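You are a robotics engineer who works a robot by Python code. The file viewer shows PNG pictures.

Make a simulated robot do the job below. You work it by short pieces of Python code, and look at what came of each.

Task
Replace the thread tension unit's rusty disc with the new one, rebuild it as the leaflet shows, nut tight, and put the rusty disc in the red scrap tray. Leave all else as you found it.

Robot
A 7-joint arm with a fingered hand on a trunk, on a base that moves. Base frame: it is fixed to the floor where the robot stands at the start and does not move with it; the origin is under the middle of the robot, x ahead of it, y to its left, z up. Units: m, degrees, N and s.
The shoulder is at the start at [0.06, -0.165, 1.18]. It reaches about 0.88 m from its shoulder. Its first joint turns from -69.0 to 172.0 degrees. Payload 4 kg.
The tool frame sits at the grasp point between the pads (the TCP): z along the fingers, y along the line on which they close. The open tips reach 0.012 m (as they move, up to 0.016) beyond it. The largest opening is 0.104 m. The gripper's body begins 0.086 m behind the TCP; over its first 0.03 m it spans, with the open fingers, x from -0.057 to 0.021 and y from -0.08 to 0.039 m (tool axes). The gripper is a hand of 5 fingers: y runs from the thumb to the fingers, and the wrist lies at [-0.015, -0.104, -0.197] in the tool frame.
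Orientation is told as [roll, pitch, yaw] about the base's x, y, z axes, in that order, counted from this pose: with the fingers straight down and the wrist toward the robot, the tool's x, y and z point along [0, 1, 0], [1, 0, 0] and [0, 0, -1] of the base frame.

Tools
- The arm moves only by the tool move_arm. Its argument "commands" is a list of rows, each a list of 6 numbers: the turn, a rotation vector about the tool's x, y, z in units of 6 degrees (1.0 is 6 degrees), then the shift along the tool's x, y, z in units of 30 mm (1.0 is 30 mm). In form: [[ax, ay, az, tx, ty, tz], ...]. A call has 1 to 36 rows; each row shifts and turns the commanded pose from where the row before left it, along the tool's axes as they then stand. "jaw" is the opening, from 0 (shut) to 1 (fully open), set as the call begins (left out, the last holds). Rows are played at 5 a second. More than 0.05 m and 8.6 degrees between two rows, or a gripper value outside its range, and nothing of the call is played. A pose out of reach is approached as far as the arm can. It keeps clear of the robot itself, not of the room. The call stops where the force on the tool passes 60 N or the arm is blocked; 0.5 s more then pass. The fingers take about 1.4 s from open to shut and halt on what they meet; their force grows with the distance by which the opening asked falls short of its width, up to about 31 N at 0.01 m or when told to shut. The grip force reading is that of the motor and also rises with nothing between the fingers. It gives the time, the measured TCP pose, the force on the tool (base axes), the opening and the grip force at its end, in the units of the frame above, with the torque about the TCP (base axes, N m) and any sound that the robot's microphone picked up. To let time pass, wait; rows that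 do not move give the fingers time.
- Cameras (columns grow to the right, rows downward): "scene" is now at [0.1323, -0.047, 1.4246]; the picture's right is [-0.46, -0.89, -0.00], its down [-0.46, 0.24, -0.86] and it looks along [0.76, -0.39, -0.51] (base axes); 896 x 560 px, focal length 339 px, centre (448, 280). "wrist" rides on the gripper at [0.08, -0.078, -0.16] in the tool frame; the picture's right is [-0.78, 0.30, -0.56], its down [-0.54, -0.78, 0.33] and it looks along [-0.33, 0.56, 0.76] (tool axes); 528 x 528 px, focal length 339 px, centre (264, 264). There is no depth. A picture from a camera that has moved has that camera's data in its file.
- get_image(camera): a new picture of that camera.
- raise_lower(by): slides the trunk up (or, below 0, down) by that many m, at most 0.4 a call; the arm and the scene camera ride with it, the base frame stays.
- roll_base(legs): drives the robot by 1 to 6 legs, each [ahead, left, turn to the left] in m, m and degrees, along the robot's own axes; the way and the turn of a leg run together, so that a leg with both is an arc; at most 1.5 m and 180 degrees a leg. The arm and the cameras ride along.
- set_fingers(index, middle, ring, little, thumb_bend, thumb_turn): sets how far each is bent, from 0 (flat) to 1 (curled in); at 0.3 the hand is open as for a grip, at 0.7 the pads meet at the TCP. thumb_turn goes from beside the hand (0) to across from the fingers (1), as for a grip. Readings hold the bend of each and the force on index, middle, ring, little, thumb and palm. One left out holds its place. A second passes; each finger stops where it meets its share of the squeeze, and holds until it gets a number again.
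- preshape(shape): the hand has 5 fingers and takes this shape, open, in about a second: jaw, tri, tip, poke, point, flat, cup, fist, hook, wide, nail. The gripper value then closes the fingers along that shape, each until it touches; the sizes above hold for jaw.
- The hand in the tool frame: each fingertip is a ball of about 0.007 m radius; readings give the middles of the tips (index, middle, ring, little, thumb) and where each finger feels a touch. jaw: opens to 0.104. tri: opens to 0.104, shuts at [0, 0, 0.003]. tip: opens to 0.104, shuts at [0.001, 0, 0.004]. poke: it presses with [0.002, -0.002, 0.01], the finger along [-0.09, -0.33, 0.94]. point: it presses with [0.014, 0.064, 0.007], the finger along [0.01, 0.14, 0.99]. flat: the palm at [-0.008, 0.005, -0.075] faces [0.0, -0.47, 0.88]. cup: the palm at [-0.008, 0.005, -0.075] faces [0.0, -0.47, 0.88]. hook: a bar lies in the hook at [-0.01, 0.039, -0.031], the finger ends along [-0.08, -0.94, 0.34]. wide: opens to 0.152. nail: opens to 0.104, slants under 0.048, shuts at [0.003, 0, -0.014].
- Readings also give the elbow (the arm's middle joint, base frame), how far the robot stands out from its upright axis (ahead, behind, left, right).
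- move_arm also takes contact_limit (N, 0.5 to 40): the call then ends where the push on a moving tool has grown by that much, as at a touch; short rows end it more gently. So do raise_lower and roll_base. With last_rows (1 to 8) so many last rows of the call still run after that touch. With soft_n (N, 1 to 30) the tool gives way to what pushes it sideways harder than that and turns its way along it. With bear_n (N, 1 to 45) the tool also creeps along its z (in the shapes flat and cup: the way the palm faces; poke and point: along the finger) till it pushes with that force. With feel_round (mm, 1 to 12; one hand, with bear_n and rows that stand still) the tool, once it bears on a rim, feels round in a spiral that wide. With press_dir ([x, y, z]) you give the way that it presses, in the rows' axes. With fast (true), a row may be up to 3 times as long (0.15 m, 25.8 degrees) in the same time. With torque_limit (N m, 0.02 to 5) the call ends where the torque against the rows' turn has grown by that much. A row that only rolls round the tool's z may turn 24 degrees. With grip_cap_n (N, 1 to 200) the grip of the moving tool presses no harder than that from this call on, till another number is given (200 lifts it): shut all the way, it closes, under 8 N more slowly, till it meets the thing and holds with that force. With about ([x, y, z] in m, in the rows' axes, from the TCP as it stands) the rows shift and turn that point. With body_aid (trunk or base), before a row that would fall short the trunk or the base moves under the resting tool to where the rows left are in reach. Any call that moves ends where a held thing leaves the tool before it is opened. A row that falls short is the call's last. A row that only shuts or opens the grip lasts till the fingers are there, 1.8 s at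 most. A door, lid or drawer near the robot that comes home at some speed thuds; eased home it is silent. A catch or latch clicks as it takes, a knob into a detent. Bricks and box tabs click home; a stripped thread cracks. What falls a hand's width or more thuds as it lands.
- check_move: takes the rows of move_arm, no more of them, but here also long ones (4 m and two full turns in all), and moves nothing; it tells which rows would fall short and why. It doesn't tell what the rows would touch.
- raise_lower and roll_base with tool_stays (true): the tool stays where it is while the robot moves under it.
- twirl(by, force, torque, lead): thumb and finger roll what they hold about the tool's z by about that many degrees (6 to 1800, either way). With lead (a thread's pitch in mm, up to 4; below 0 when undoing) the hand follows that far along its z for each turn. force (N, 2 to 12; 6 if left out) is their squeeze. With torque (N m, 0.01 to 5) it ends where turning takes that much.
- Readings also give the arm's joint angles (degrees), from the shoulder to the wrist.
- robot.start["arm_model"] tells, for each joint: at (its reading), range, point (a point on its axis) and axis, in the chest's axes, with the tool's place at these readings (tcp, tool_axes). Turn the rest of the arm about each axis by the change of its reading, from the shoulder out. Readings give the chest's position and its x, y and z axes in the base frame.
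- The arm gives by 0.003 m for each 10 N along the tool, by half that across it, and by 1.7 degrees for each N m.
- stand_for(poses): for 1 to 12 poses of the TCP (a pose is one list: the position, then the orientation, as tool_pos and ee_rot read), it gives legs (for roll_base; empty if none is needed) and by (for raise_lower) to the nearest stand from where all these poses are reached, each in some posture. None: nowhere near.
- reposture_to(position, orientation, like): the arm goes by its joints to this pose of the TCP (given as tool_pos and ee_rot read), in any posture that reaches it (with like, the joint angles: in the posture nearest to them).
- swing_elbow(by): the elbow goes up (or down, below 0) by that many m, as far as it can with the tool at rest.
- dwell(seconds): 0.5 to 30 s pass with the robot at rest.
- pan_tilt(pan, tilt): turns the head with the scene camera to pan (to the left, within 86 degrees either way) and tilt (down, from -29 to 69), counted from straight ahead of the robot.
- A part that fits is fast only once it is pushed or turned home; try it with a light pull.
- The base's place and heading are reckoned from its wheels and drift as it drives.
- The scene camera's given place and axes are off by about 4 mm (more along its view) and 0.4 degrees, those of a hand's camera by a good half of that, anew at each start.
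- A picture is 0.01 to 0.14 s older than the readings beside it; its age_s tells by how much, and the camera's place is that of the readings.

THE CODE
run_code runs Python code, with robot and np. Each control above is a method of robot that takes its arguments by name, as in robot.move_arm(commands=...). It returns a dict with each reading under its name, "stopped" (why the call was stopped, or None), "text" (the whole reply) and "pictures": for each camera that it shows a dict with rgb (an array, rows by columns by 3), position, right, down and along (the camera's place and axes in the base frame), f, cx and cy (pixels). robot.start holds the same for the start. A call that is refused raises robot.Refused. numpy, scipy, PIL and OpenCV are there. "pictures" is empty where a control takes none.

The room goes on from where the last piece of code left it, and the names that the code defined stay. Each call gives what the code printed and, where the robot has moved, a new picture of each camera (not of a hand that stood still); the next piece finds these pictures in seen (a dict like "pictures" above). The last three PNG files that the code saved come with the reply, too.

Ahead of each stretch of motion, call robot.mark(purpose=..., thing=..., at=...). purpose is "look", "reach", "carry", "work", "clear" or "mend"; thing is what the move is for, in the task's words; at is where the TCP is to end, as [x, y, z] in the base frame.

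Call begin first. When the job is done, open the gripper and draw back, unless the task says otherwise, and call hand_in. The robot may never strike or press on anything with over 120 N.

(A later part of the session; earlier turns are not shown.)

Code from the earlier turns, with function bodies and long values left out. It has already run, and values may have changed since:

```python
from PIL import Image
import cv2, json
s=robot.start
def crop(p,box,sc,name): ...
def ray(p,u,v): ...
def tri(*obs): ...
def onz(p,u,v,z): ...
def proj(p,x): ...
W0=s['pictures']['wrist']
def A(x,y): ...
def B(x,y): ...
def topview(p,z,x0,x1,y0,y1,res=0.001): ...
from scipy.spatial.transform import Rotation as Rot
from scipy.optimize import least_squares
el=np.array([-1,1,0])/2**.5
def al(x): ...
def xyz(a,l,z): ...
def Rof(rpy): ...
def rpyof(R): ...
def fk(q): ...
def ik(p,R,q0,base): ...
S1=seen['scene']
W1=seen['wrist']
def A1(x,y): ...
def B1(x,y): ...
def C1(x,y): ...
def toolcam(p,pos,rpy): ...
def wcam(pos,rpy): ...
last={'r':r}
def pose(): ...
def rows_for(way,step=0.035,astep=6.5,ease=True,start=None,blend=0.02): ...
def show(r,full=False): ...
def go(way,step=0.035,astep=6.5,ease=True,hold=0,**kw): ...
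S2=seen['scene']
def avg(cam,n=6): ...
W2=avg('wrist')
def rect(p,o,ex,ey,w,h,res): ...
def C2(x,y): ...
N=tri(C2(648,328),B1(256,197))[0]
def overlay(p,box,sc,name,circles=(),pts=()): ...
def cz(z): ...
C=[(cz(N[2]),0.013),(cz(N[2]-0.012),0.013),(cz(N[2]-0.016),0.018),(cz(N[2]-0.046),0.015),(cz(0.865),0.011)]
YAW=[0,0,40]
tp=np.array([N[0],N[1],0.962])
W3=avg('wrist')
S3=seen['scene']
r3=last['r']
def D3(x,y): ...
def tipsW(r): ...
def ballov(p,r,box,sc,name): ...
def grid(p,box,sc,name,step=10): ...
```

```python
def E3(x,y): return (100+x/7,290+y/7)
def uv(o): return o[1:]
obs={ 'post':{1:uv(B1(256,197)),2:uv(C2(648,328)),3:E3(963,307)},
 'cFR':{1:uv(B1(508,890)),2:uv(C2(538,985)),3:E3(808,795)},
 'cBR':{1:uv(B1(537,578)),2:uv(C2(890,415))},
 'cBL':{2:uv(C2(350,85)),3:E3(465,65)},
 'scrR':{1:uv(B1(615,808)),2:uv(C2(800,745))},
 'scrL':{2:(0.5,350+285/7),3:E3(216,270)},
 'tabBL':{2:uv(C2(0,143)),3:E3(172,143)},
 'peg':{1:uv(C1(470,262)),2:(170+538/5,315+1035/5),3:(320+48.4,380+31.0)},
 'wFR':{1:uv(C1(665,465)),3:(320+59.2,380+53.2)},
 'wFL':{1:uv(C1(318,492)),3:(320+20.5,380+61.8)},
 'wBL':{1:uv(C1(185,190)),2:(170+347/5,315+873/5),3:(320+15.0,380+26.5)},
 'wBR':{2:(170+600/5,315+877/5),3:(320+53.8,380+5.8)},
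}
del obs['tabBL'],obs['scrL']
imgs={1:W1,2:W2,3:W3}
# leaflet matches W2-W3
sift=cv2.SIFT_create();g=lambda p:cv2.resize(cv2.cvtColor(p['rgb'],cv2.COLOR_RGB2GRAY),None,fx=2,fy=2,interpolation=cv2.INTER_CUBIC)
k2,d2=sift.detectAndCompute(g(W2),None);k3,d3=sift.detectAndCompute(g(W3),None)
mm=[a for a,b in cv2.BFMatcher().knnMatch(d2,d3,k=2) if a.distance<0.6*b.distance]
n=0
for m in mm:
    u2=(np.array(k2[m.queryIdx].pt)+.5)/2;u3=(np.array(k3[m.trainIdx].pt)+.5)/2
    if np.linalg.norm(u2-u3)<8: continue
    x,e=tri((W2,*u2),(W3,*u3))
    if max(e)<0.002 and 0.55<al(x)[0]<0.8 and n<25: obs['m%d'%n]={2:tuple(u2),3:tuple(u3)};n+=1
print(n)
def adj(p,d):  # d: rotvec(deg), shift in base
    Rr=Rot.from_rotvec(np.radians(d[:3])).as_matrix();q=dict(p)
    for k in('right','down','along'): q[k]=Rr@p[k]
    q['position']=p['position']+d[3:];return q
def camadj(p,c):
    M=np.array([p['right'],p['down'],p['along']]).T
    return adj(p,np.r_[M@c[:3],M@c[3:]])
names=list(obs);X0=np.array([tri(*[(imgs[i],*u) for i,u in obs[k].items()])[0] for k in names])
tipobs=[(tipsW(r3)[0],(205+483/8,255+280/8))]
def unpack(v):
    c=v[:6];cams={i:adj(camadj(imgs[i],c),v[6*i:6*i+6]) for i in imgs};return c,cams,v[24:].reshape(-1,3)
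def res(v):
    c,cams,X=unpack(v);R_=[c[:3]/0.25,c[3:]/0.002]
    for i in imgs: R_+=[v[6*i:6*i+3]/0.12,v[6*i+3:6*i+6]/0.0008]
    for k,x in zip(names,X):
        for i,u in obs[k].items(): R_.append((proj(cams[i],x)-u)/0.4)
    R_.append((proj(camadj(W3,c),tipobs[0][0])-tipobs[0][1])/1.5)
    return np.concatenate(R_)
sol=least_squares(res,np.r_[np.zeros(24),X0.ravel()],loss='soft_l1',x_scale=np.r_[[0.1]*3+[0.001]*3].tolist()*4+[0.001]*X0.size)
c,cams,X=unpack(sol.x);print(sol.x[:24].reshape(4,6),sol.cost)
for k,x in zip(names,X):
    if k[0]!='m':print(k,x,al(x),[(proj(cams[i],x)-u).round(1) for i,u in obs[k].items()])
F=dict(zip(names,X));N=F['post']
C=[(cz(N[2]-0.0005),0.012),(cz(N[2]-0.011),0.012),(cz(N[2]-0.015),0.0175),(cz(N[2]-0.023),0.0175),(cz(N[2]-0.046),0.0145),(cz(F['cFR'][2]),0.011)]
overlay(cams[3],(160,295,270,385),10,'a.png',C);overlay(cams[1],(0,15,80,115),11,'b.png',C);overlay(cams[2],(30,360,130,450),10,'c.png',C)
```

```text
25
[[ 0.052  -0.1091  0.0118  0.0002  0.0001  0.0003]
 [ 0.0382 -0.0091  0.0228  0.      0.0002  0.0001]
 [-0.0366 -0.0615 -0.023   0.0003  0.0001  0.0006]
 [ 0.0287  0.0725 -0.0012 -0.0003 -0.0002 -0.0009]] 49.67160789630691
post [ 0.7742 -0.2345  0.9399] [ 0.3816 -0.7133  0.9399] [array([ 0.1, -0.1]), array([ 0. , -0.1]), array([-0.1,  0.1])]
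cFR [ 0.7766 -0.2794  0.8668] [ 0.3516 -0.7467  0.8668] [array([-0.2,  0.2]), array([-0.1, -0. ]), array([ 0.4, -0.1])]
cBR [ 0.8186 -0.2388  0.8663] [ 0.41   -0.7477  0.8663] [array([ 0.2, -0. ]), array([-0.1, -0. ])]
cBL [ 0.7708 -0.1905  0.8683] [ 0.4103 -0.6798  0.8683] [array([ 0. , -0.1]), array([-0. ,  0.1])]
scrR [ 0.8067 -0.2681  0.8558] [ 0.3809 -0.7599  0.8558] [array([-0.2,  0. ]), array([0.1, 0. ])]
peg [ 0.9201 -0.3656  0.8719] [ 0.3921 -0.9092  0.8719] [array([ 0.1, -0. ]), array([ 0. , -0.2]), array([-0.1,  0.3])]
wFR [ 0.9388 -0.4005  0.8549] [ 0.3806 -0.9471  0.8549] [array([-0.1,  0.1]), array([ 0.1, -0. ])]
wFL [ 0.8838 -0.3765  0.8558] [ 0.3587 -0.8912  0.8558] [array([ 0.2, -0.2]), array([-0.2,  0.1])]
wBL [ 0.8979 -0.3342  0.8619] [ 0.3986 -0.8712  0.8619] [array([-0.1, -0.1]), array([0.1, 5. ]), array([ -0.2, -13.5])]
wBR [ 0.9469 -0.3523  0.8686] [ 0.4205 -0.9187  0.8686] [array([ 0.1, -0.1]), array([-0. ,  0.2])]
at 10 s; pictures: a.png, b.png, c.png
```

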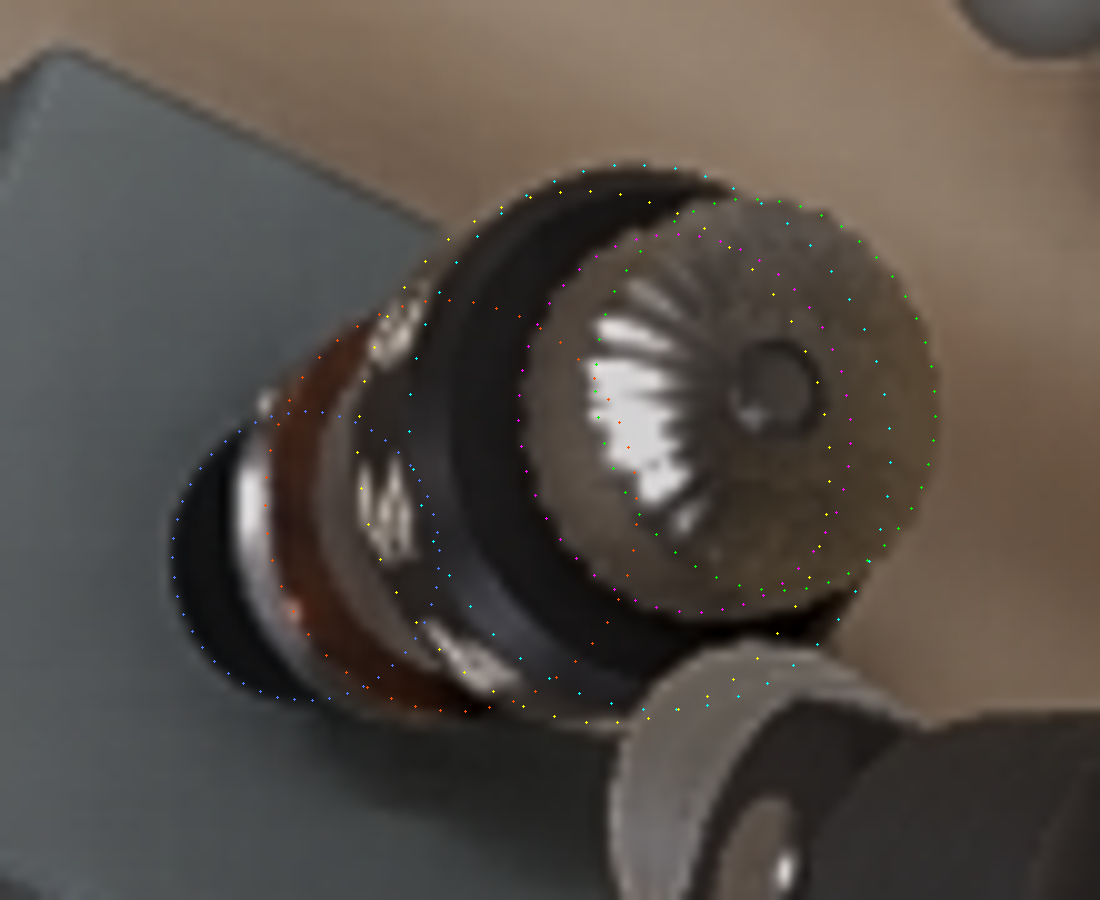

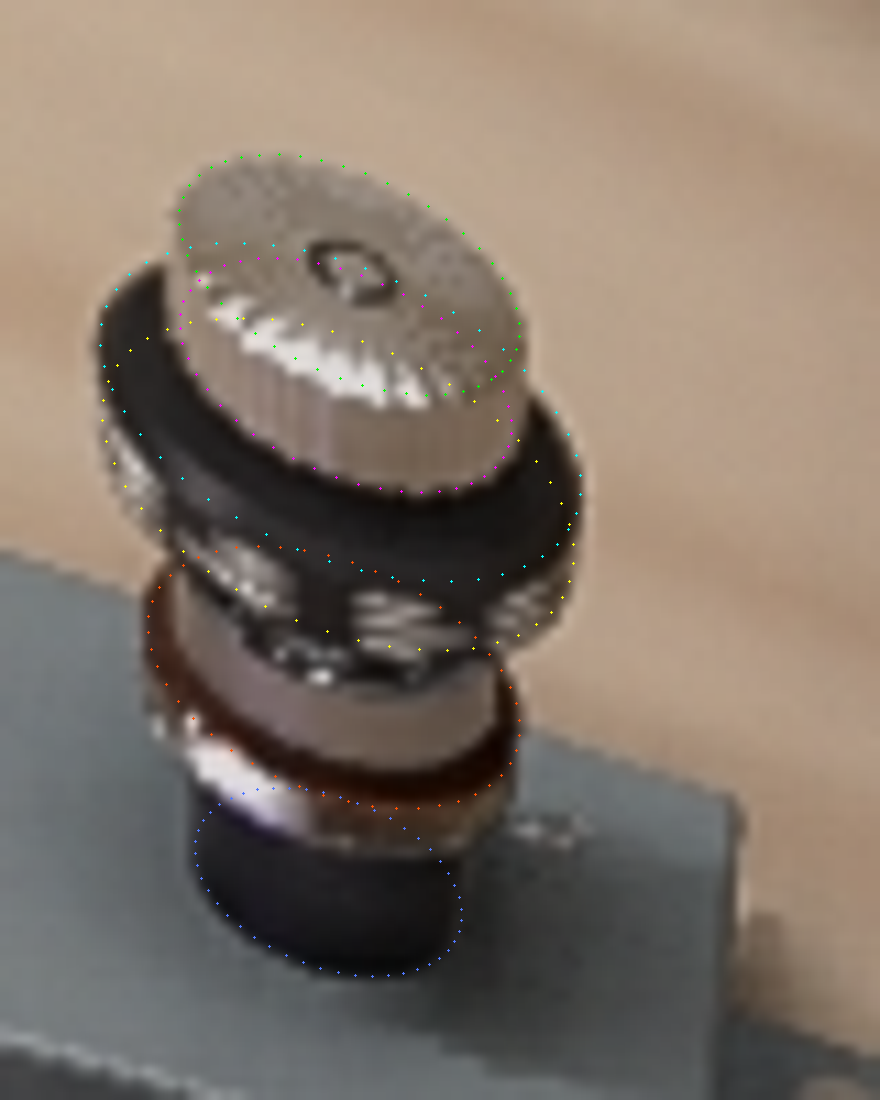

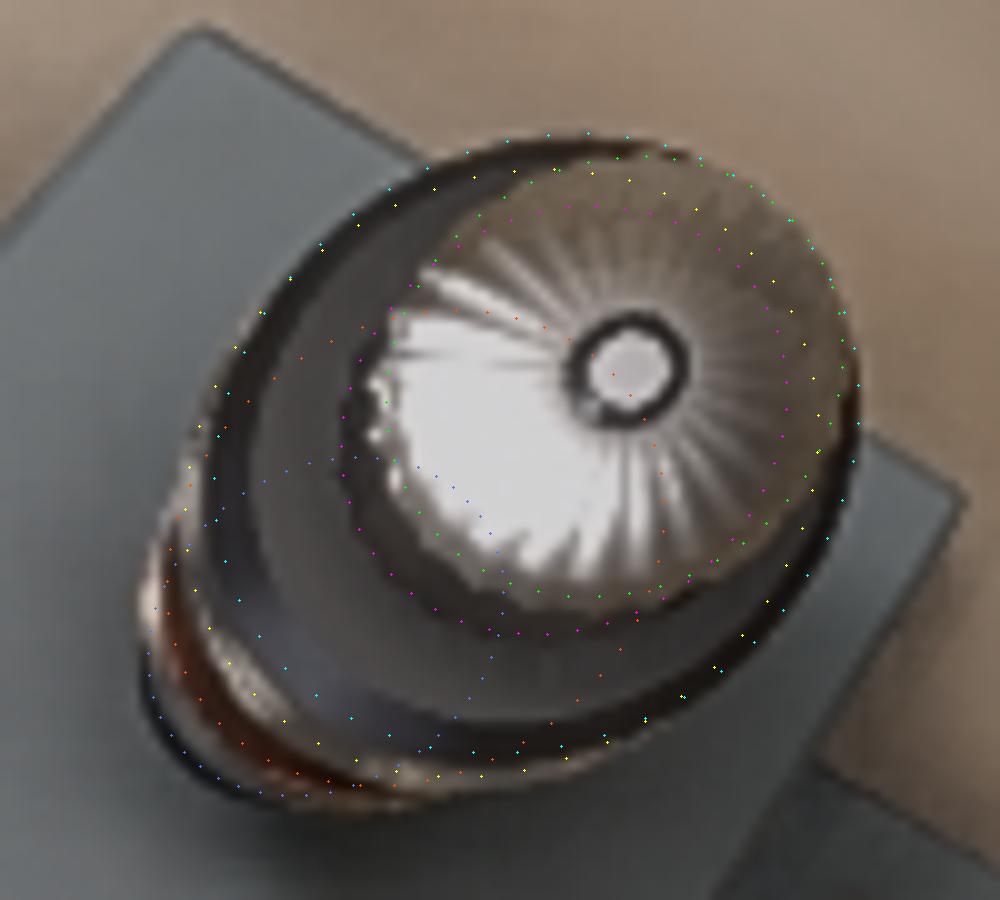

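```python
CAMC=c.copy();POST=N.copy();cam3=cams[3]
Mt=np.array([[-0.7762,0.2961,-0.5566],[-0.5350,-0.7764,0.3331],[-0.3335,0.5563,0.7611]]).T
Mt=Rot.from_matrix(Mt).as_matrix();ct=np.array([0.0797,-0.0778,-0.1599])
def tcp_from_cam(p):
    R=Rot.from_matrix(np.array([p['right'],p['down'],p['along']]).T@Mt.T).as_matrix()
    return p['position']-R@ct,R
for p in (W0,W1,W2,W3):
    a_,R_=tcp_from_cam(p);print(a_,rpyof(R_))
print('scene',S1['position'],S2['position'],S3['position'])
cmd={'p':np.array([0.7742,-0.2347,0.9622]),'R':Rof([0,0,40])}
log=[]
def go(way,step=0.035,astep=6.5,ease=True,hold=0,**kw):
    rows=rows_for(way,step,astep,ease,start=(cmd['p'],cmd['R']))+[[0]*6]*hold
    r=show(robot.move_arm(commands=rows,**kw))
    cmd['p']=np.array(way[-1][0],float)
    for w in way:
        if w[1] is not None: cmd['R']=Rof(w[1]) if np.ndim(w[1])==1 else w[1]
    pc,Rc=tcp_from_cam(r['pictures']['wrist']) if 'wrist' in r['pictures'] else (np.array(r['tool_pos']),Rof(r['ee_rot']))
    print('  cmd',cmd['p'],'read-cmd',(np.array(r['tool_pos'])-cmd['p'])*1000,'cam-cmd',(pc-cmd['p'])*1000,rpyof(Rc))
    log.append((cmd['p'].copy(),np.array(r['tool_pos']),pc))
    return r
tp=np.array([POST[0],POST[1],0.9385])
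robot.mark(purpose="reach",thing="nut of the tension unit",at=tp.tolist())
r=go([(tp,None)],step=0.01,jaw=0.33)
W4=avg('wrist');r4=r
overlay(camadj(W4,CAMC),(190,270,310,390),9,'a.png',C)
```

```text
[ 0.3513 -0.3878  1.0737] [0.046  0.0753 0.0492]
[ 0.6504 -0.5344  1.073 ] [ 0.1041  0.0932 15.2828]
[ 0.8401 -0.2329  1.0168] [  0.3006 -12.1363  51.602 ]
[ 0.7745 -0.2344  0.9637] [-0.1488  0.0241 39.8682]
scene [ 0.348  -0.2369  1.4075] [ 0.35   -0.235   1.4081] [ 0.3499 -0.2348  1.4072]
{'time': 11.2, 'stopped': None, 'tool_pos': [0.7725, -0.2343, 0.9397], 'ee_rot': [-0.1, 0.1, 39.9], 'wrist_force': [0.6, 0.0, 0.5], 'moment': [0.01, -0.01, -0.02], 'width': 0.0347, 'grasp_force': 0.0, 'finger forces': [0.1, 0.0, 0.1, 0.0, 0.0, 0.0], 'joint angles': [-54.7, 137.3, 35.8, 113.5, 66.0, -27.9, 59.6]} tips [0.0007, 0.0239, 0.0034] [-0.0003, -0.0249, 0.0026]
  >> ["joints allow a turn about the tool's z of: [60.0, -10.0]"]
  cmd [ 0.7742 -0.2345  0.9385] read-cmd [-1.7212  0.2497  1.2   ] cam-cmd [-1.7212  0.2497  1.2   ] [-0.1  0.1 39.9]
at 11 s; pictures: scene, wrist, a.png
```

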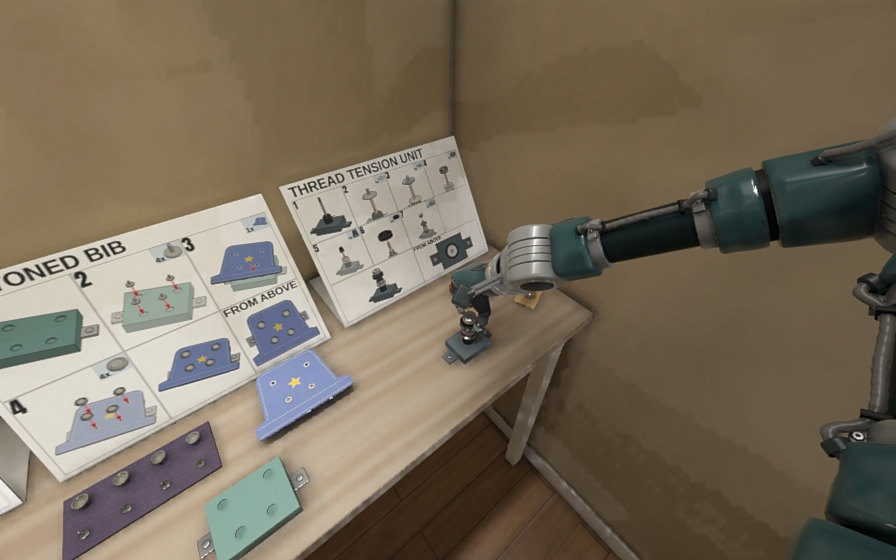

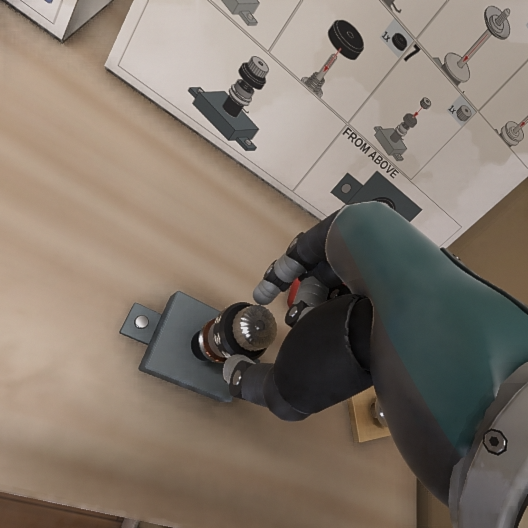

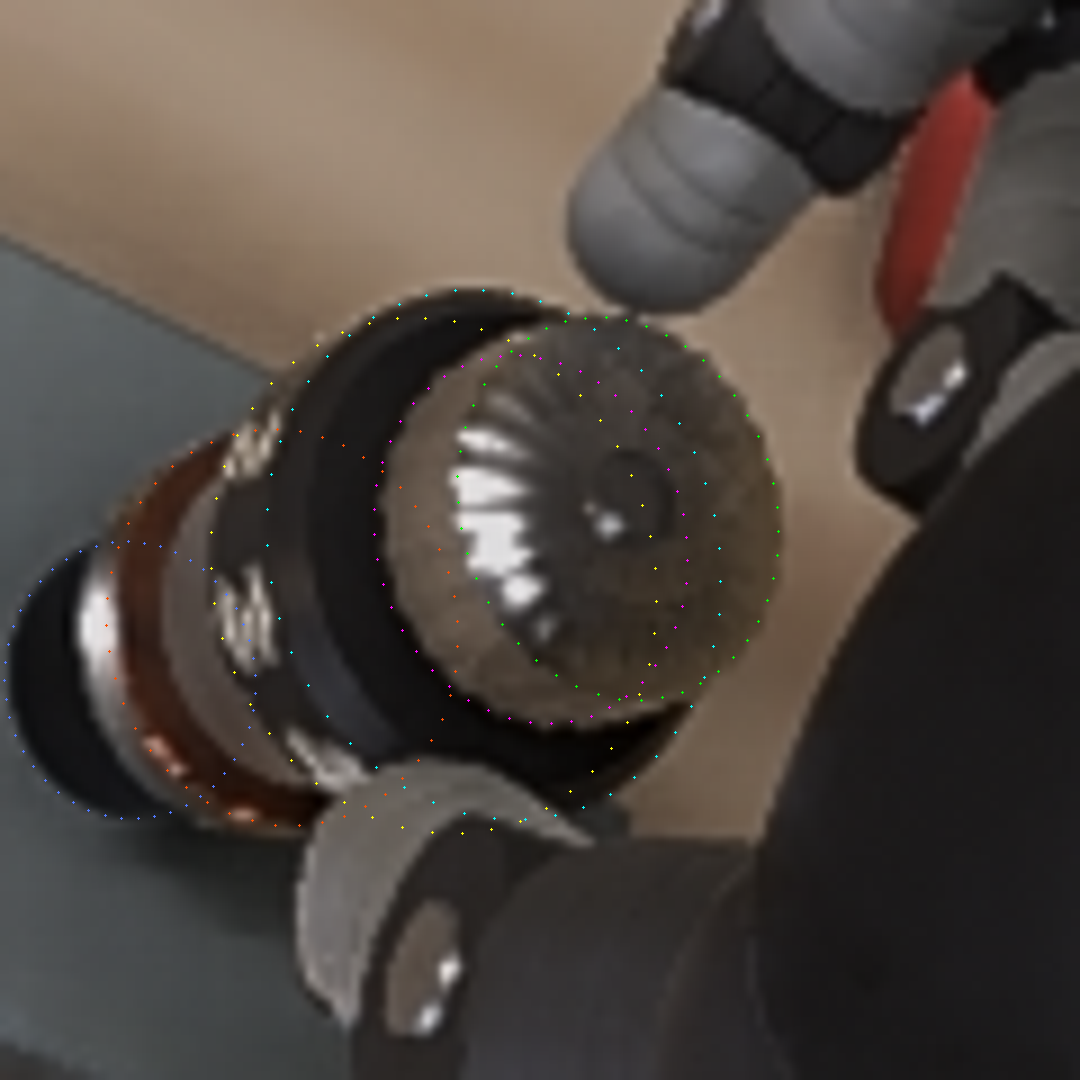

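```python
a_,R_=tcp_from_cam(W4);print(a_,rpyof(R_),'post in tool',R_.T@(POST-a_))
for i in range(4):
    g_=robot.get_image(camera='wrist');print(g_['pictures']['wrist']['position'],g_.get('tool_pos'),g_.get('time'))
print(g_['text'])
```

```text
[ 0.7731 -0.2345  0.9387] [-0.0856  0.0633 39.8561] post in tool [-0.0007  0.0008 -0.0012]
[ 0.6623 -0.2229  1.0986] None None
[ 0.6623 -0.2229  1.0986] None None
[ 0.6623 -0.2229  1.0986] None None
[ 0.6623 -0.2229  1.0986] None None
taken
at 11 s; pictures: none, as the robot has not moved
```

```python
def here(n=3):
    p=avg('wrist',n);a_,R_=tcp_from_cam(p);return p,a_,R_
def nudge(dp,**kw):
    return go([(cmd['p']+np.array(dp),None)],**kw)
def go(way,step=0.035,astep=6.5,ease=True,hold=0,**kw):
    rows=rows_for(way,step,astep,ease,start=(cmd['p'],cmd['R']))+[[0]*6]*hold
    r=show(robot.move_arm(commands=rows,**kw))
    cmd['p']=np.array(way[-1][0],float)
    for w in way:
        if w[1] is not None: cmd['R']=Rof(w[1]) if np.ndim(w[1])==1 else w[1]
    after(r);return r
def after(r):
    p,pc,Rc=here(4);last.update(W=p,p=pc,R=Rc)
    print('  cmd',cmd['p'],'cam',pc,'read-cmd',((np.array(r['tool_pos'])-cmd['p'])*1000).round(1),'cam-cmd',((pc-cmd['p'])*1000).round(1),rpyof(Rc).round(2),'post in tool',(Rc.T@(POST-pc)*1000).round(1))
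    log.append((cmd['p'].copy(),np.array(r['tool_pos']),pc))
robot.mark(purpose="work",thing="nut of the tension unit (undo)",at=[POST[0],POST[1],0.9405])
r=nudge([0.0012,0.0001,-0.0003],jaw=0.28)
r=show(robot.twirl(by=-720,lead=-1.0),True);after(r)
overlay(camadj(last['W'],CAMC),(190,270,310,390),9,'a.png',C)
```

```text
{'time': 11.9, 'stopped': None, 'tool_pos': [0.7748, -0.2349, 0.9389], 'ee_rot': [0.0, 0.1, 40.0], 'wrist_force': [-0.4, 0.9, 0.0], 'moment': [0.08, 0.0, -0.03], 'width': 0.0294, 'grasp_force': 0.0, 'finger forces': [3.1, 0.1, 0.0, 0.1, 2.7, 0.0], 'joint angles': [-54.8, 137.5, 35.8, 113.1, 66.3, -27.6, 59.2]} tips [0.0007, 0.0173, 0.0028] [0.0007, -0.0186, 0.0022]
  >> ['touch: [[-0.0018, 0.0124, 0.0034], -, -, -, [0.0009, -0.012, 0.002]]', "joints allow a turn about the tool's z of: [60.0, -10.0]"]
  cmd [ 0.7754 -0.2344  0.9382] cam [ 0.7731 -0.2342  0.9389] read-cmd [-0.6 -0.5  0.7] cam-cmd [-2.3  0.2  0.7] [-0.15  0.16 39.96] post in tool [-0.9  0.6 -1.1]
time: 76.0
tool_pos: [0.7746, -0.2327, 0.9404]
ee_rot: [-0.1, -0.1, 29.0]
wrist_force: [0.7, 0.2, 0.2]
mean force: [-0.16, 0.4, 0.28]
moment: [-0.03, 0.03, 0.0]
width: 0.0314
grasp_force: 0.1
shape: tip
bend: [0.57, 0.93, 0.95, 0.96, 0.57, 1.0]
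finger forces: [0.0, 0.0, 0.0, 0.0, 0.0, 0.1]
fingertips: [[-0.0002, 0.0229, 0.0046], [-0.0076, -0.003, -0.0469], [-0.0248, -0.006, -0.0557], [-0.0357, -0.0073, -0.0621], [0.0, -0.0238, 0.003]]
joint angles: [-55.8, 139.1, 37.9, 115.0, 58.8, -36.3, 76.9]
elbow: [0.5885, -0.5411, 1.3151]
trunk travel left (down, up): [-0.675, 0.235]
robot x, y, heading: [0.2126, -0.2541, 15.0]
stands out: [0.593, 0.24, 0.24, 0.461]
chest position: [0.2168, -0.2546, 1.1797]
chest axes: [[0.965, 0.2623, -0.0025], [-0.2623, 0.965, 0.0026], [0.0031, -0.0018, 1.0]]
head pan, tilt: [-10.1, 42.0]
fingers rolled: -200.0
strokes: 7
  cmd [ 0.7754 -0.2344  0.9382] cam [ 0.7746 -0.2326  0.9398] read-cmd [-0.8  1.7  2.2] cam-cmd [-0.8  1.8  1.6] [-0.16  0.11 28.93] post in tool [-1.5 -1.2 -0.2]
at 76 s; pictures: scene, wrist, a.png
```

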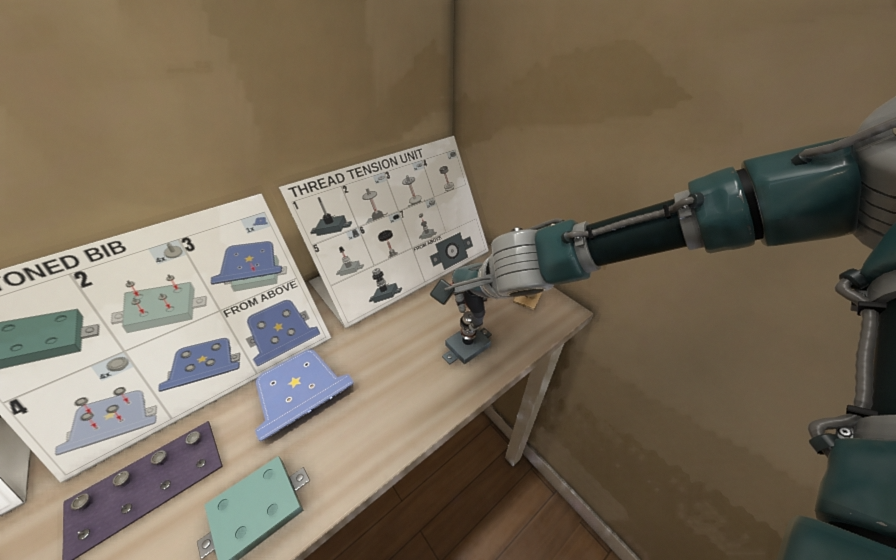

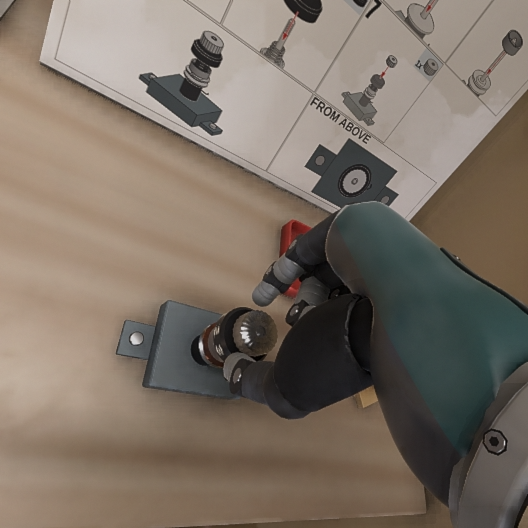

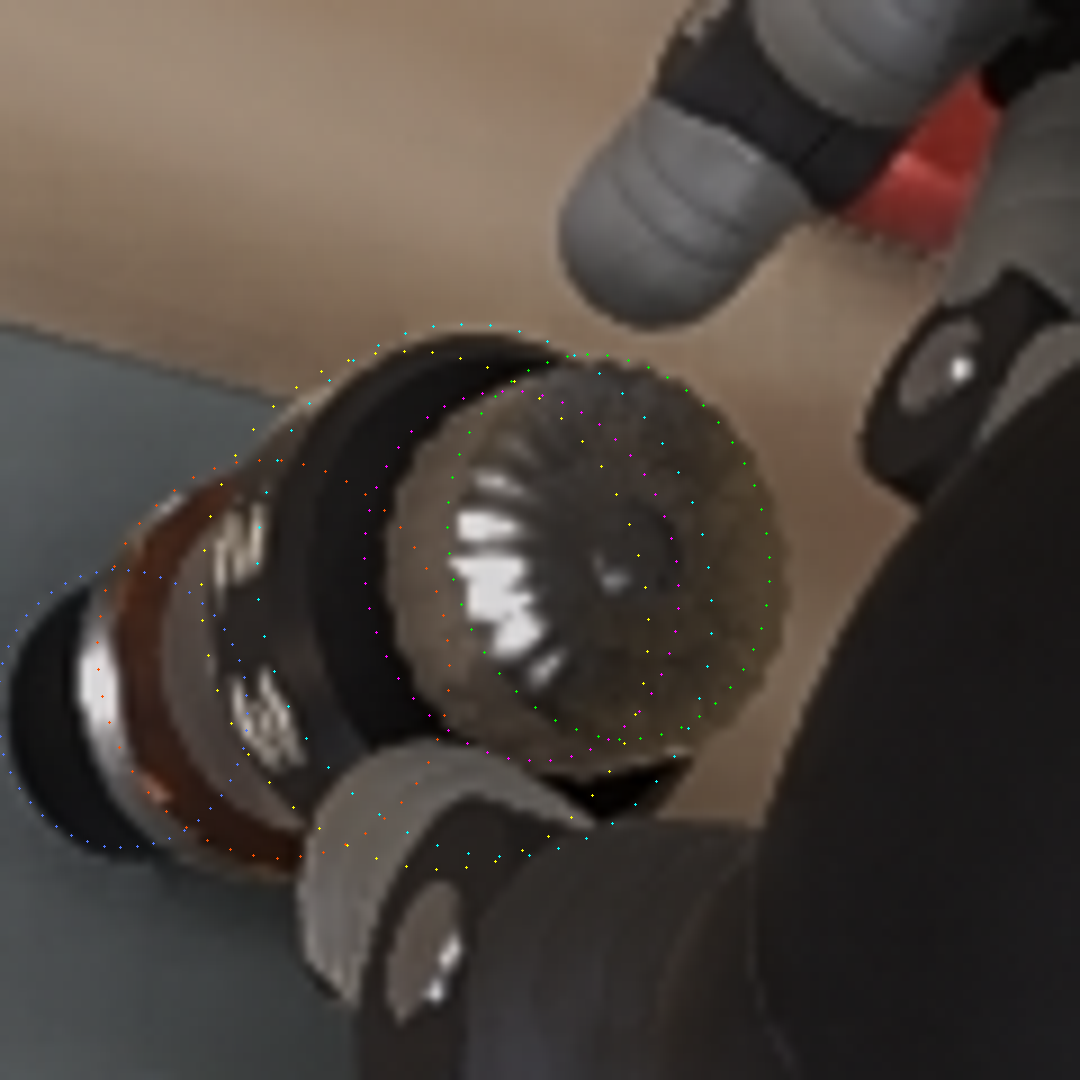

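```python
print({k:v for k,v in r.items() if k not in('text','pictures')}.keys(),r['stopped'])
W5=last['W']
# planar patches from the reference view for precise self-location
LP=np.array([F[k] for k in F if k[0]=='m']);lc=LP.mean(0);ln=np.linalg.svd(LP-lc)[2][2];ln*=np.sign(ln[2]);print('leaflet plane',lc,ln,np.abs((LP-lc)@ln).max())
def onplane(p,u,v,c0,n):
    o,d=ray(p,u,v);return o+d*((c0-o)@n)/(d@n)
ZB=0.8668;ZT=0.852
ez=np.array([0,0,1.])
patches=[]
def addp(ref,u,v,c0,n,half):
    X_=onplane(ref,u,v,c0,n);e1=-el-n*(-el@n);e1/=np.linalg.norm(e1);e2=np.cross(e1,n)
    patches.append(dict(ref=ref,X=X_,e1=e1,e2=e2,h=half))
addp(cam3,*E3(465,65),np.array([0,0,ZB]),ez,0.008)
addp(cam3,*E3(172,143),np.array([0,0,ZT]),ez,0.006)
addp(cam3,*E3(70,345),np.array([0,0,ZT-0.001]),ez,0.006)
addp(cam3,*E3(215,272),np.array([0,0,0.8545]),ez,0.0075)
addp(cam3,*E3(195,580),np.array([0,0,0.85]),ez,0.008)
for u,v in [(238,92),(205,125),(235,155),(325,60),(297,98),(338,152),(368,176),(372,155),(403,120),(437,125),(375,60),(431,85),(470,42),(104,86),(488,145)]: addp(cam3,u,v,lc,ln,0.016)
def gray(a): return cv2.cvtColor(a,cv2.COLOR_RGB2GRAY).astype('f4')
def locate(p,verbose=False,skip=()):
    p0=camadj(p,CAMC);q=p0;d=np.zeros(6)
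    for it in range(2):
        O=[]
        for i,pt in enumerate(patches):
            if i in skip: continue
            h=pt['h'];rs=h/24;m=8
            u=proj(q,pt['X'])
            if (pt['X']-q['position'])@q['along']<0.05 or not(14<u[0]<514 and 14<u[1]<514): continue
            T=gray(rect(pt['ref'],pt['X']-h*(pt['e1']+pt['e2']),pt['e1'],pt['e2'],2*h-1e-9,2*h-1e-9,rs))
            H=h+m*rs
            I=gray(rect(q,pt['X']-H*(pt['e1']+pt['e2']),pt['e1'],pt['e2'],2*H-1e-9,2*H-1e-9,rs))
            M=cv2.matchTemplate(I,T,cv2.TM_CCOEFF_NORMED);j,k=np.unravel_index(M.argmax(),M.shape)
            if M[j,k]<0.88 or j in(0,M.shape[0]-1) or k in(0,M.shape[1]-1): continue
            sx=k-m+0.5*(M[j,k-1]-M[j,k+1])/(M[j,k-1]-2*M[j,k]+M[j,k+1]);sy=j-m+0.5*(M[j-1,k]-M[j+1,k])/(M[j-1,k]-2*M[j,k]+M[j+1,k])
            O.append((i,pt['X'],proj(q,pt['X']+rs*(sx*pt['e1']+sy*pt['e2']))))
        f=lambda d:np.concatenate([d[:3]/0.12,d[3:]/0.0008]+[(proj(adj(p0,d),x)-u)/0.2 for i,x,u in O])
        d=least_squares(f,d,loss='soft_l1',x_scale=[0.1]*3+[0.001]*3).x;q=adj(p0,d)
    if verbose: print('  used',[i for i,_,_ in O],'corr',d[:3].round(2),(d[3:]*1000).round(1),'rms',np.sqrt(np.mean(f(d)[6:]**2))*0.2 if O else None)
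    return q
def tcp_of(q):  # q: corrected camera
    Mc=np.array([q['right'],q['down'],q['along']]).T
    Mn=Mc@Rot.from_rotvec(np.radians(CAMC[:3])).as_matrix().T
    pos=q['position']-Mn@CAMC[3:];R=Rot.from_matrix(Mn@Mt.T).as_matrix();return pos-R@ct,R
for p in (W2,W3,W4,W5):
    q=locate(p,True);a_,R_=tcp_of(q);print(a_,rpyof(R_))
q4=locate(W4);q5=locate(W5)
overlay(q4,(190,290,290,380),10,'a.png',C);overlay(q5,(190,290,290,380),10,'b.png',C)
```

```text
dict_keys(['stopped', 'time', 'tool_pos', 'ee_rot', 'wrist_force', 'mean force', 'moment', 'width', 'grasp_force', 'shape', 'bend', 'finger forces', 'fingertips', 'joint angles', 'elbow', 'trunk travel left (down, up)', 'robot x, y, heading', 'stands out', 'chest position', 'chest axes', 'head pan, tilt', 'fingers rolled', 'strokes']) None
leaflet plane [ 0.8776 -0.0343  0.8903] [-0.6094 -0.6093  0.5073] 0.004243082352943568
  used [5, 6, 7, 8, 9, 10, 15, 16, 17, 18] corr [ 0.05 -0.02 -0.05] [ 0.3 -0.2  0.4] rms 0.03489369534097088
[ 0.8405 -0.233   1.0174] [  0.3102 -12.1869  51.5512]
  used [0, 1, 2, 3, 4, 5, 6, 7, 8, 9, 10, 11, 12, 13, 14, 15, 16, 17, 18, 19] corr [ 0.    0.09 -0.01] [-0.3 -0.1 -0.7] rms 0.011708068313743982
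[ 0.774  -0.2345  0.9628] [-0.0899  0.093  39.8588]
  used [0, 1, 2, 3, 4, 5, 6, 7, 8, 9, 10, 11, 12, 13, 14, 15, 16, 18] corr [0.04 0.04 0.09] [-0.9 -0.4  1.1] rms 0.051724237160353514
[ 0.7721 -0.2346  0.9397] [-0.0307  0.0719 39.9501]
  used [0, 1, 2, 3, 4, 5, 6, 7, 9, 10, 11, 12, 13, 14, 18, 19] corr [ 0.04 -0.01  0.06] [-0.3  0.8 -0.5] rms 0.262012229532762
[ 0.7744 -0.2316  0.9392] [-0.1217  0.0858 28.9911]
at 76 s; pictures: a.png, b.png
```

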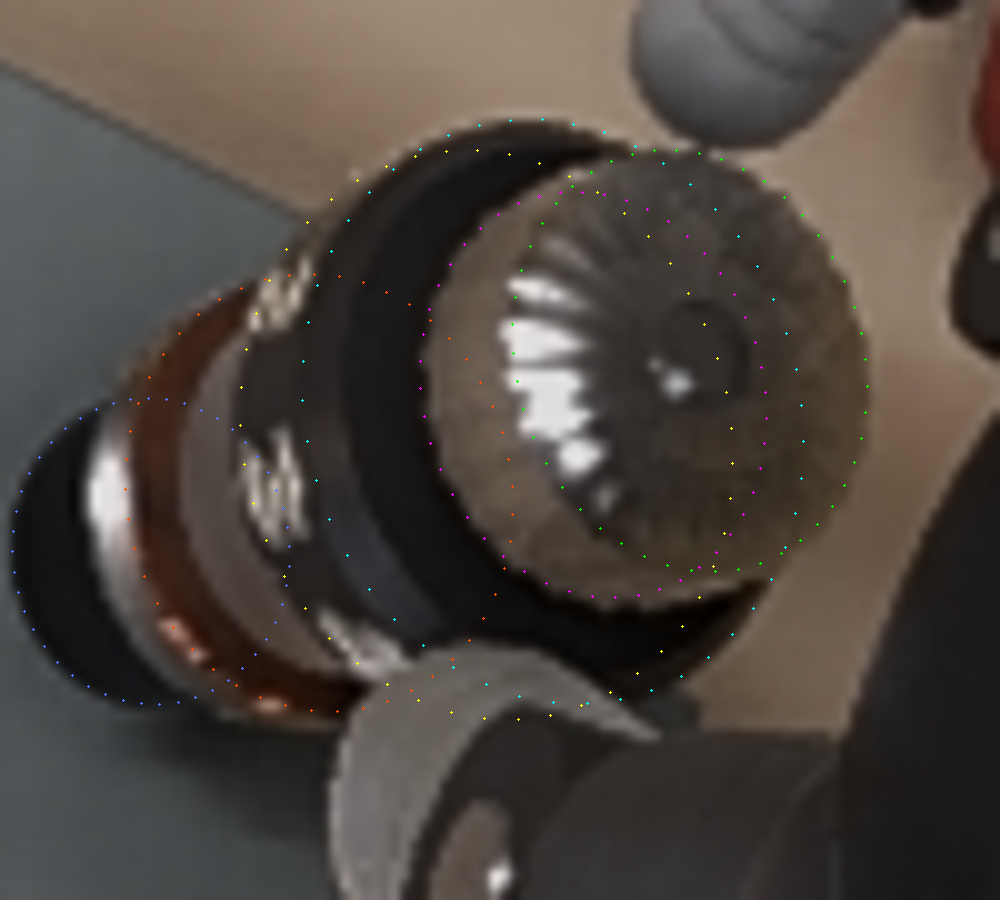

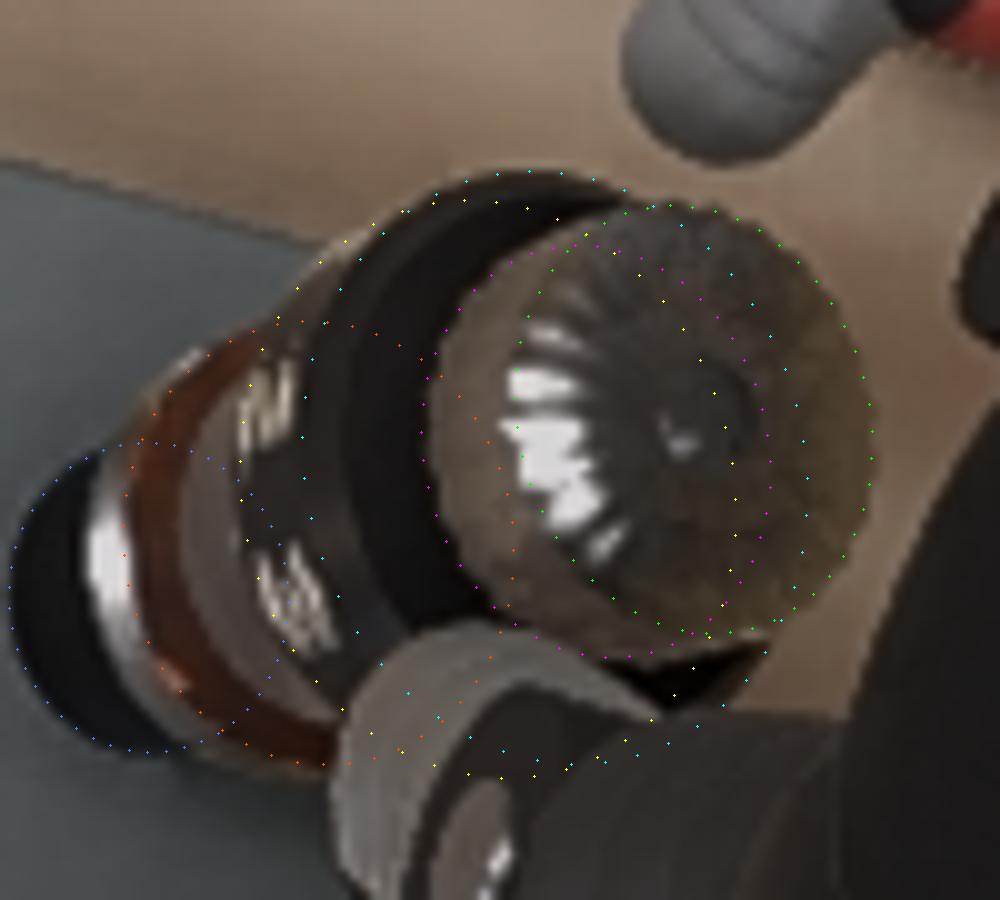

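```python
for sg in (1,-1):
    t=robot.check_move(commands=[[0,0,sg*10/6,0,0,0]]*12);print(sg,t['text'])
base=(0.2168,-0.2546,15.2,1.1797)
q=np.array(r['joint angles'])
for ys in (range(30,131,20),range(30,-71,-20)):
    q=np.array(r['joint angles'])
    for y in ys:
        q,e,elb=ik([POST[0],POST[1],0.94],Rof([0,0,y]),q,base);print(y,q.round(0),round(e,4),al(elb).round(2))
```

```text
1 would fall short: row 6, 7, 8, 9, 10, 11, 12 (row 6: joint 1, 2 at its end (1 is at the shoulder); short by 0.002 m and 11.0 degrees; another posture of the arm reaches the last pose; with body_aid the robot looks for a place from which the rows are in reach)
fingertips at the last pose, as now bent (base frame): [[0.774, -0.255, 0.936], [0.766, -0.228, 0.988], [0.749, -0.224, 0.995], [0.738, -0.223, 1.002], [0.775, -0.208, 0.937]]
-1 would fall short: row 10, 11, 12 (row 10: joint 1, 2, 5 at its end (1 is at the shoulder); short by 0.002 m and 4.0 degrees; another posture of the arm reaches the last pose; with body_aid the robot looks for a place from which the rows are in reach)
fingertips at the last pose, as now bent (base frame): [[0.755, -0.22, 0.936], [0.782, -0.227, 0.988], [0.793, -0.214, 0.995], [0.8, -0.205, 1.002], [0.795, -0.244, 0.937]]
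30 [-56. 138.  37. 115.  59. -34.  75.] 0.0 [ 0.03 -0.8   1.32]
50 [-57. 135.  37. 110.  82. -23.  33.] 0.0 [ 0.02 -0.81  1.3 ]
70 [-66. 129.  50. 103. 113. -30. -19.] 0.0 [ 0.   -0.83  1.26]
90 [-66. 134.  47.  94. 141. -39. -59.] 0.0 [ 0.03 -0.82  1.27]
110 [-66. 141.  43.  85. 157. -52. -87.] 0.0 [ 0.06 -0.81  1.28]
130 [ -66.  147.   39.   78.  163.  -65. -107.] 0.0058 [ 0.1  -0.79  1.29]
30 [-56. 138.  37. 115.  59. -34.  75.] 0.0 [ 0.03 -0.8   1.32]
10 [-58. 142.  41. 116.  57. -50.  97.] 0.0 [ 0.05 -0.79  1.32]
-10 [-60. 147.  44. 115.  62. -64. 114.] 0.0 [ 0.09 -0.78  1.31]
-30 [-66. 147.  53. 111.  68. -79. 125.] 0.0088 [ 0.1  -0.79  1.29]
-50 [-66. 147.  55. 109.  77. -86. 138.] 0.0288 [ 0.1  -0.79  1.29]
-70 [-66. 147.  56. 105.  86. -91. 151.] 0.0456 [ 0.1  -0.79  1.29]
at 76 s; pictures: scene, wrist
```

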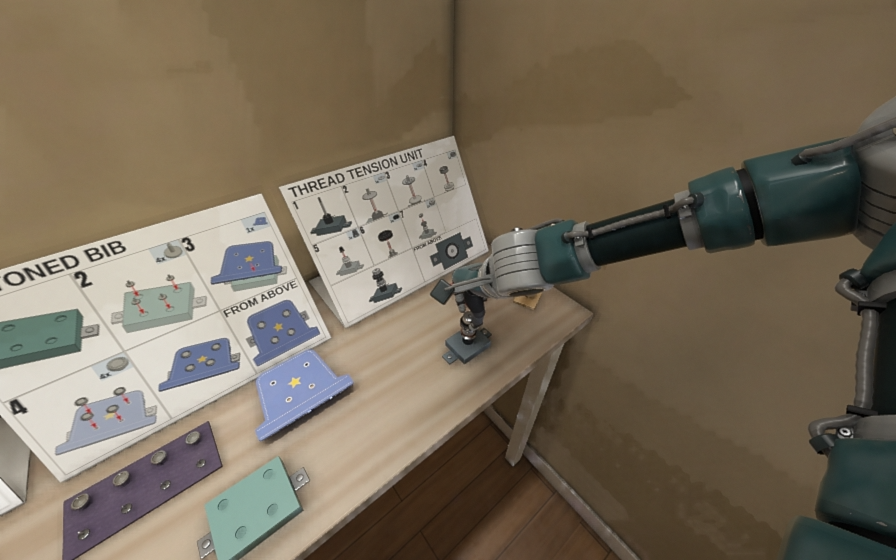

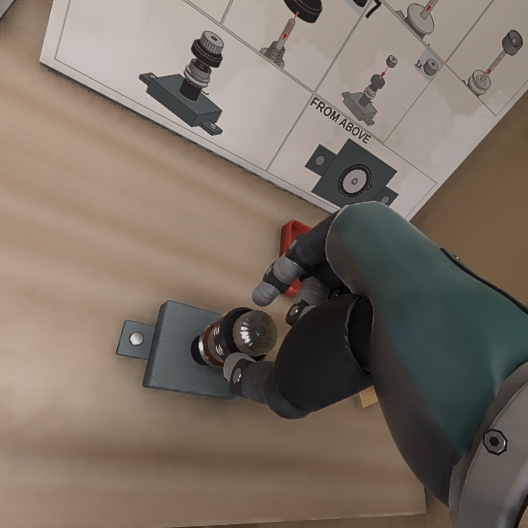

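```python
def after(r,verbose=True):
    p=avg('wrist',4);q=locate(p,verbose);pc,Rc=tcp_of(q);last.update(W=p,q=q,p=pc,R=Rc)
    print('  cmd',cmd['p'],'vis',pc,'read-cmd',((np.array(r['tool_pos'])-cmd['p'])*1000).round(1),'vis-cmd',((pc-cmd['p'])*1000).round(1),rpyof(Rc).round(2),'post in tool',(Rc.T@(POST-pc)*1000).round(1))
    log.append((cmd['p'].copy(),np.array(r['tool_pos']),pc))
def sync():
    cmd['p']=last['p'].copy();cmd['R']=last['R'].copy()
after(r);sync()
r=go([([POST[0],POST[1],0.9392],[0,0,29])])
if np.linalg.norm(last['p'][:2]-POST[:2])<0.0016:
    r=show(robot.twirl(by=-720,lead=-1.0),True);after(r)
overlay(last['q'],(190,290,290,380),10,'a.png',C)
```

```text
used [0, 1, 2, 3, 4, 5, 6, 7, 9, 10, 11, 12, 13, 14, 18, 19] corr [ 0.04 -0.01  0.06] [-0.3  0.8 -0.5] rms 0.2619185750971773
  cmd [ 0.7754 -0.2344  0.9382] vis [ 0.7744 -0.2316  0.9392] read-cmd [-0.8  1.7  2.2] vis-cmd [-1.   2.9  1. ] [-0.12  0.09 28.99] post in tool [-2.5 -1.6 -0.7]
{'time': 76.7, 'stopped': None, 'tool_pos': [0.7738, -0.2353, 0.9404], 'ee_rot': [-0.1, -0.1, 29.0], 'wrist_force': [-0.1, 1.0, -0.1], 'moment': [0.02, -0.02, 0.0], 'width': 0.0314, 'grasp_force': 0.0, 'finger forces': [0.0, 0.0, 0.0, 0.0, 0.0, 0.0], 'joint angles': [-55.5, 138.5, 37.6, 115.4, 58.7, -36.2, 76.7]} tips [-0.0002, 0.0229, 0.0046] [0.0, -0.0238, 0.003]
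  >> ["joints allow a turn about the tool's z of: [50.0, -20.0]"]
  used [0, 1, 2, 3, 4, 5, 6, 7, 9, 10, 11, 12, 13, 14, 18, 19] corr [0.14 0.12 0.03] [0.2 0.4 0.1] rms 0.2144203156702696
  cmd [ 0.7742 -0.2345  0.9392] vis [ 0.7737 -0.2348  0.9394] read-cmd [-0.4 -0.8  1.2] vis-cmd [-0.5 -0.2  0.2] [-0.09 -0.04 29.02] post in tool [-0.   0.5 -0.5]
time: 140.8
tool_pos: [0.7743, -0.2335, 0.9414]
ee_rot: [-0.1, 0.3, 29.6]
wrist_force: [-0.3, 0.0, -0.2]
mean force: [-0.1, 0.13, 0.05]
moment: [0.01, -0.02, 0.0]
width: 0.0264
grasp_force: 0.0
shape: tip
bend: [0.58, 0.94, 0.95, 0.97, 0.6, 1.0]
finger forces: [0.0, 0.0, 0.0, 0.0, 0.1, 0.1]
fingertips: [[0.0005, 0.0214, 0.0046], [-0.0084, -0.0047, -0.0478], [-0.0252, -0.0071, -0.056], [-0.0362, -0.0096, -0.0616], [0.0003, -0.0223, 0.0029]]
joint angles: [-54.9, 139.3, 37.0, 114.9, 60.1, -35.1, 75.7]
elbow: [0.5875, -0.5441, 1.3186]
trunk travel left (down, up): [-0.675, 0.235]
robot x, y, heading: [0.2126, -0.2541, 15.0]
stands out: [0.593, 0.24, 0.24, 0.46]
chest position: [0.2168, -0.2546, 1.1797]
chest axes: [[0.965, 0.2623, -0.0025], [-0.2623, 0.965, 0.0026], [0.0031, -0.0018, 1.0]]
head pan, tilt: [-10.1, 42.0]
fingers rolled: -210.0
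strokes: 7
  used [0, 1, 2, 3, 4, 5, 6, 7, 9, 10, 11, 12, 13, 14, 18, 19] corr [-0.02 -0.02  0.03] [-0.1 -0.5 -0.3] rms 0.24413515577780176
  cmd [ 0.7742 -0.2345  0.9392] vis [ 0.7738 -0.2324  0.9413] read-cmd [0.1 1.  2.2] vis-cmd [-0.4  2.2  2.1] [ 0.03  0.42 29.59] post in tool [-2.1 -0.7  1.4]
at 141 s; pictures: scene, wrist, a.png
```

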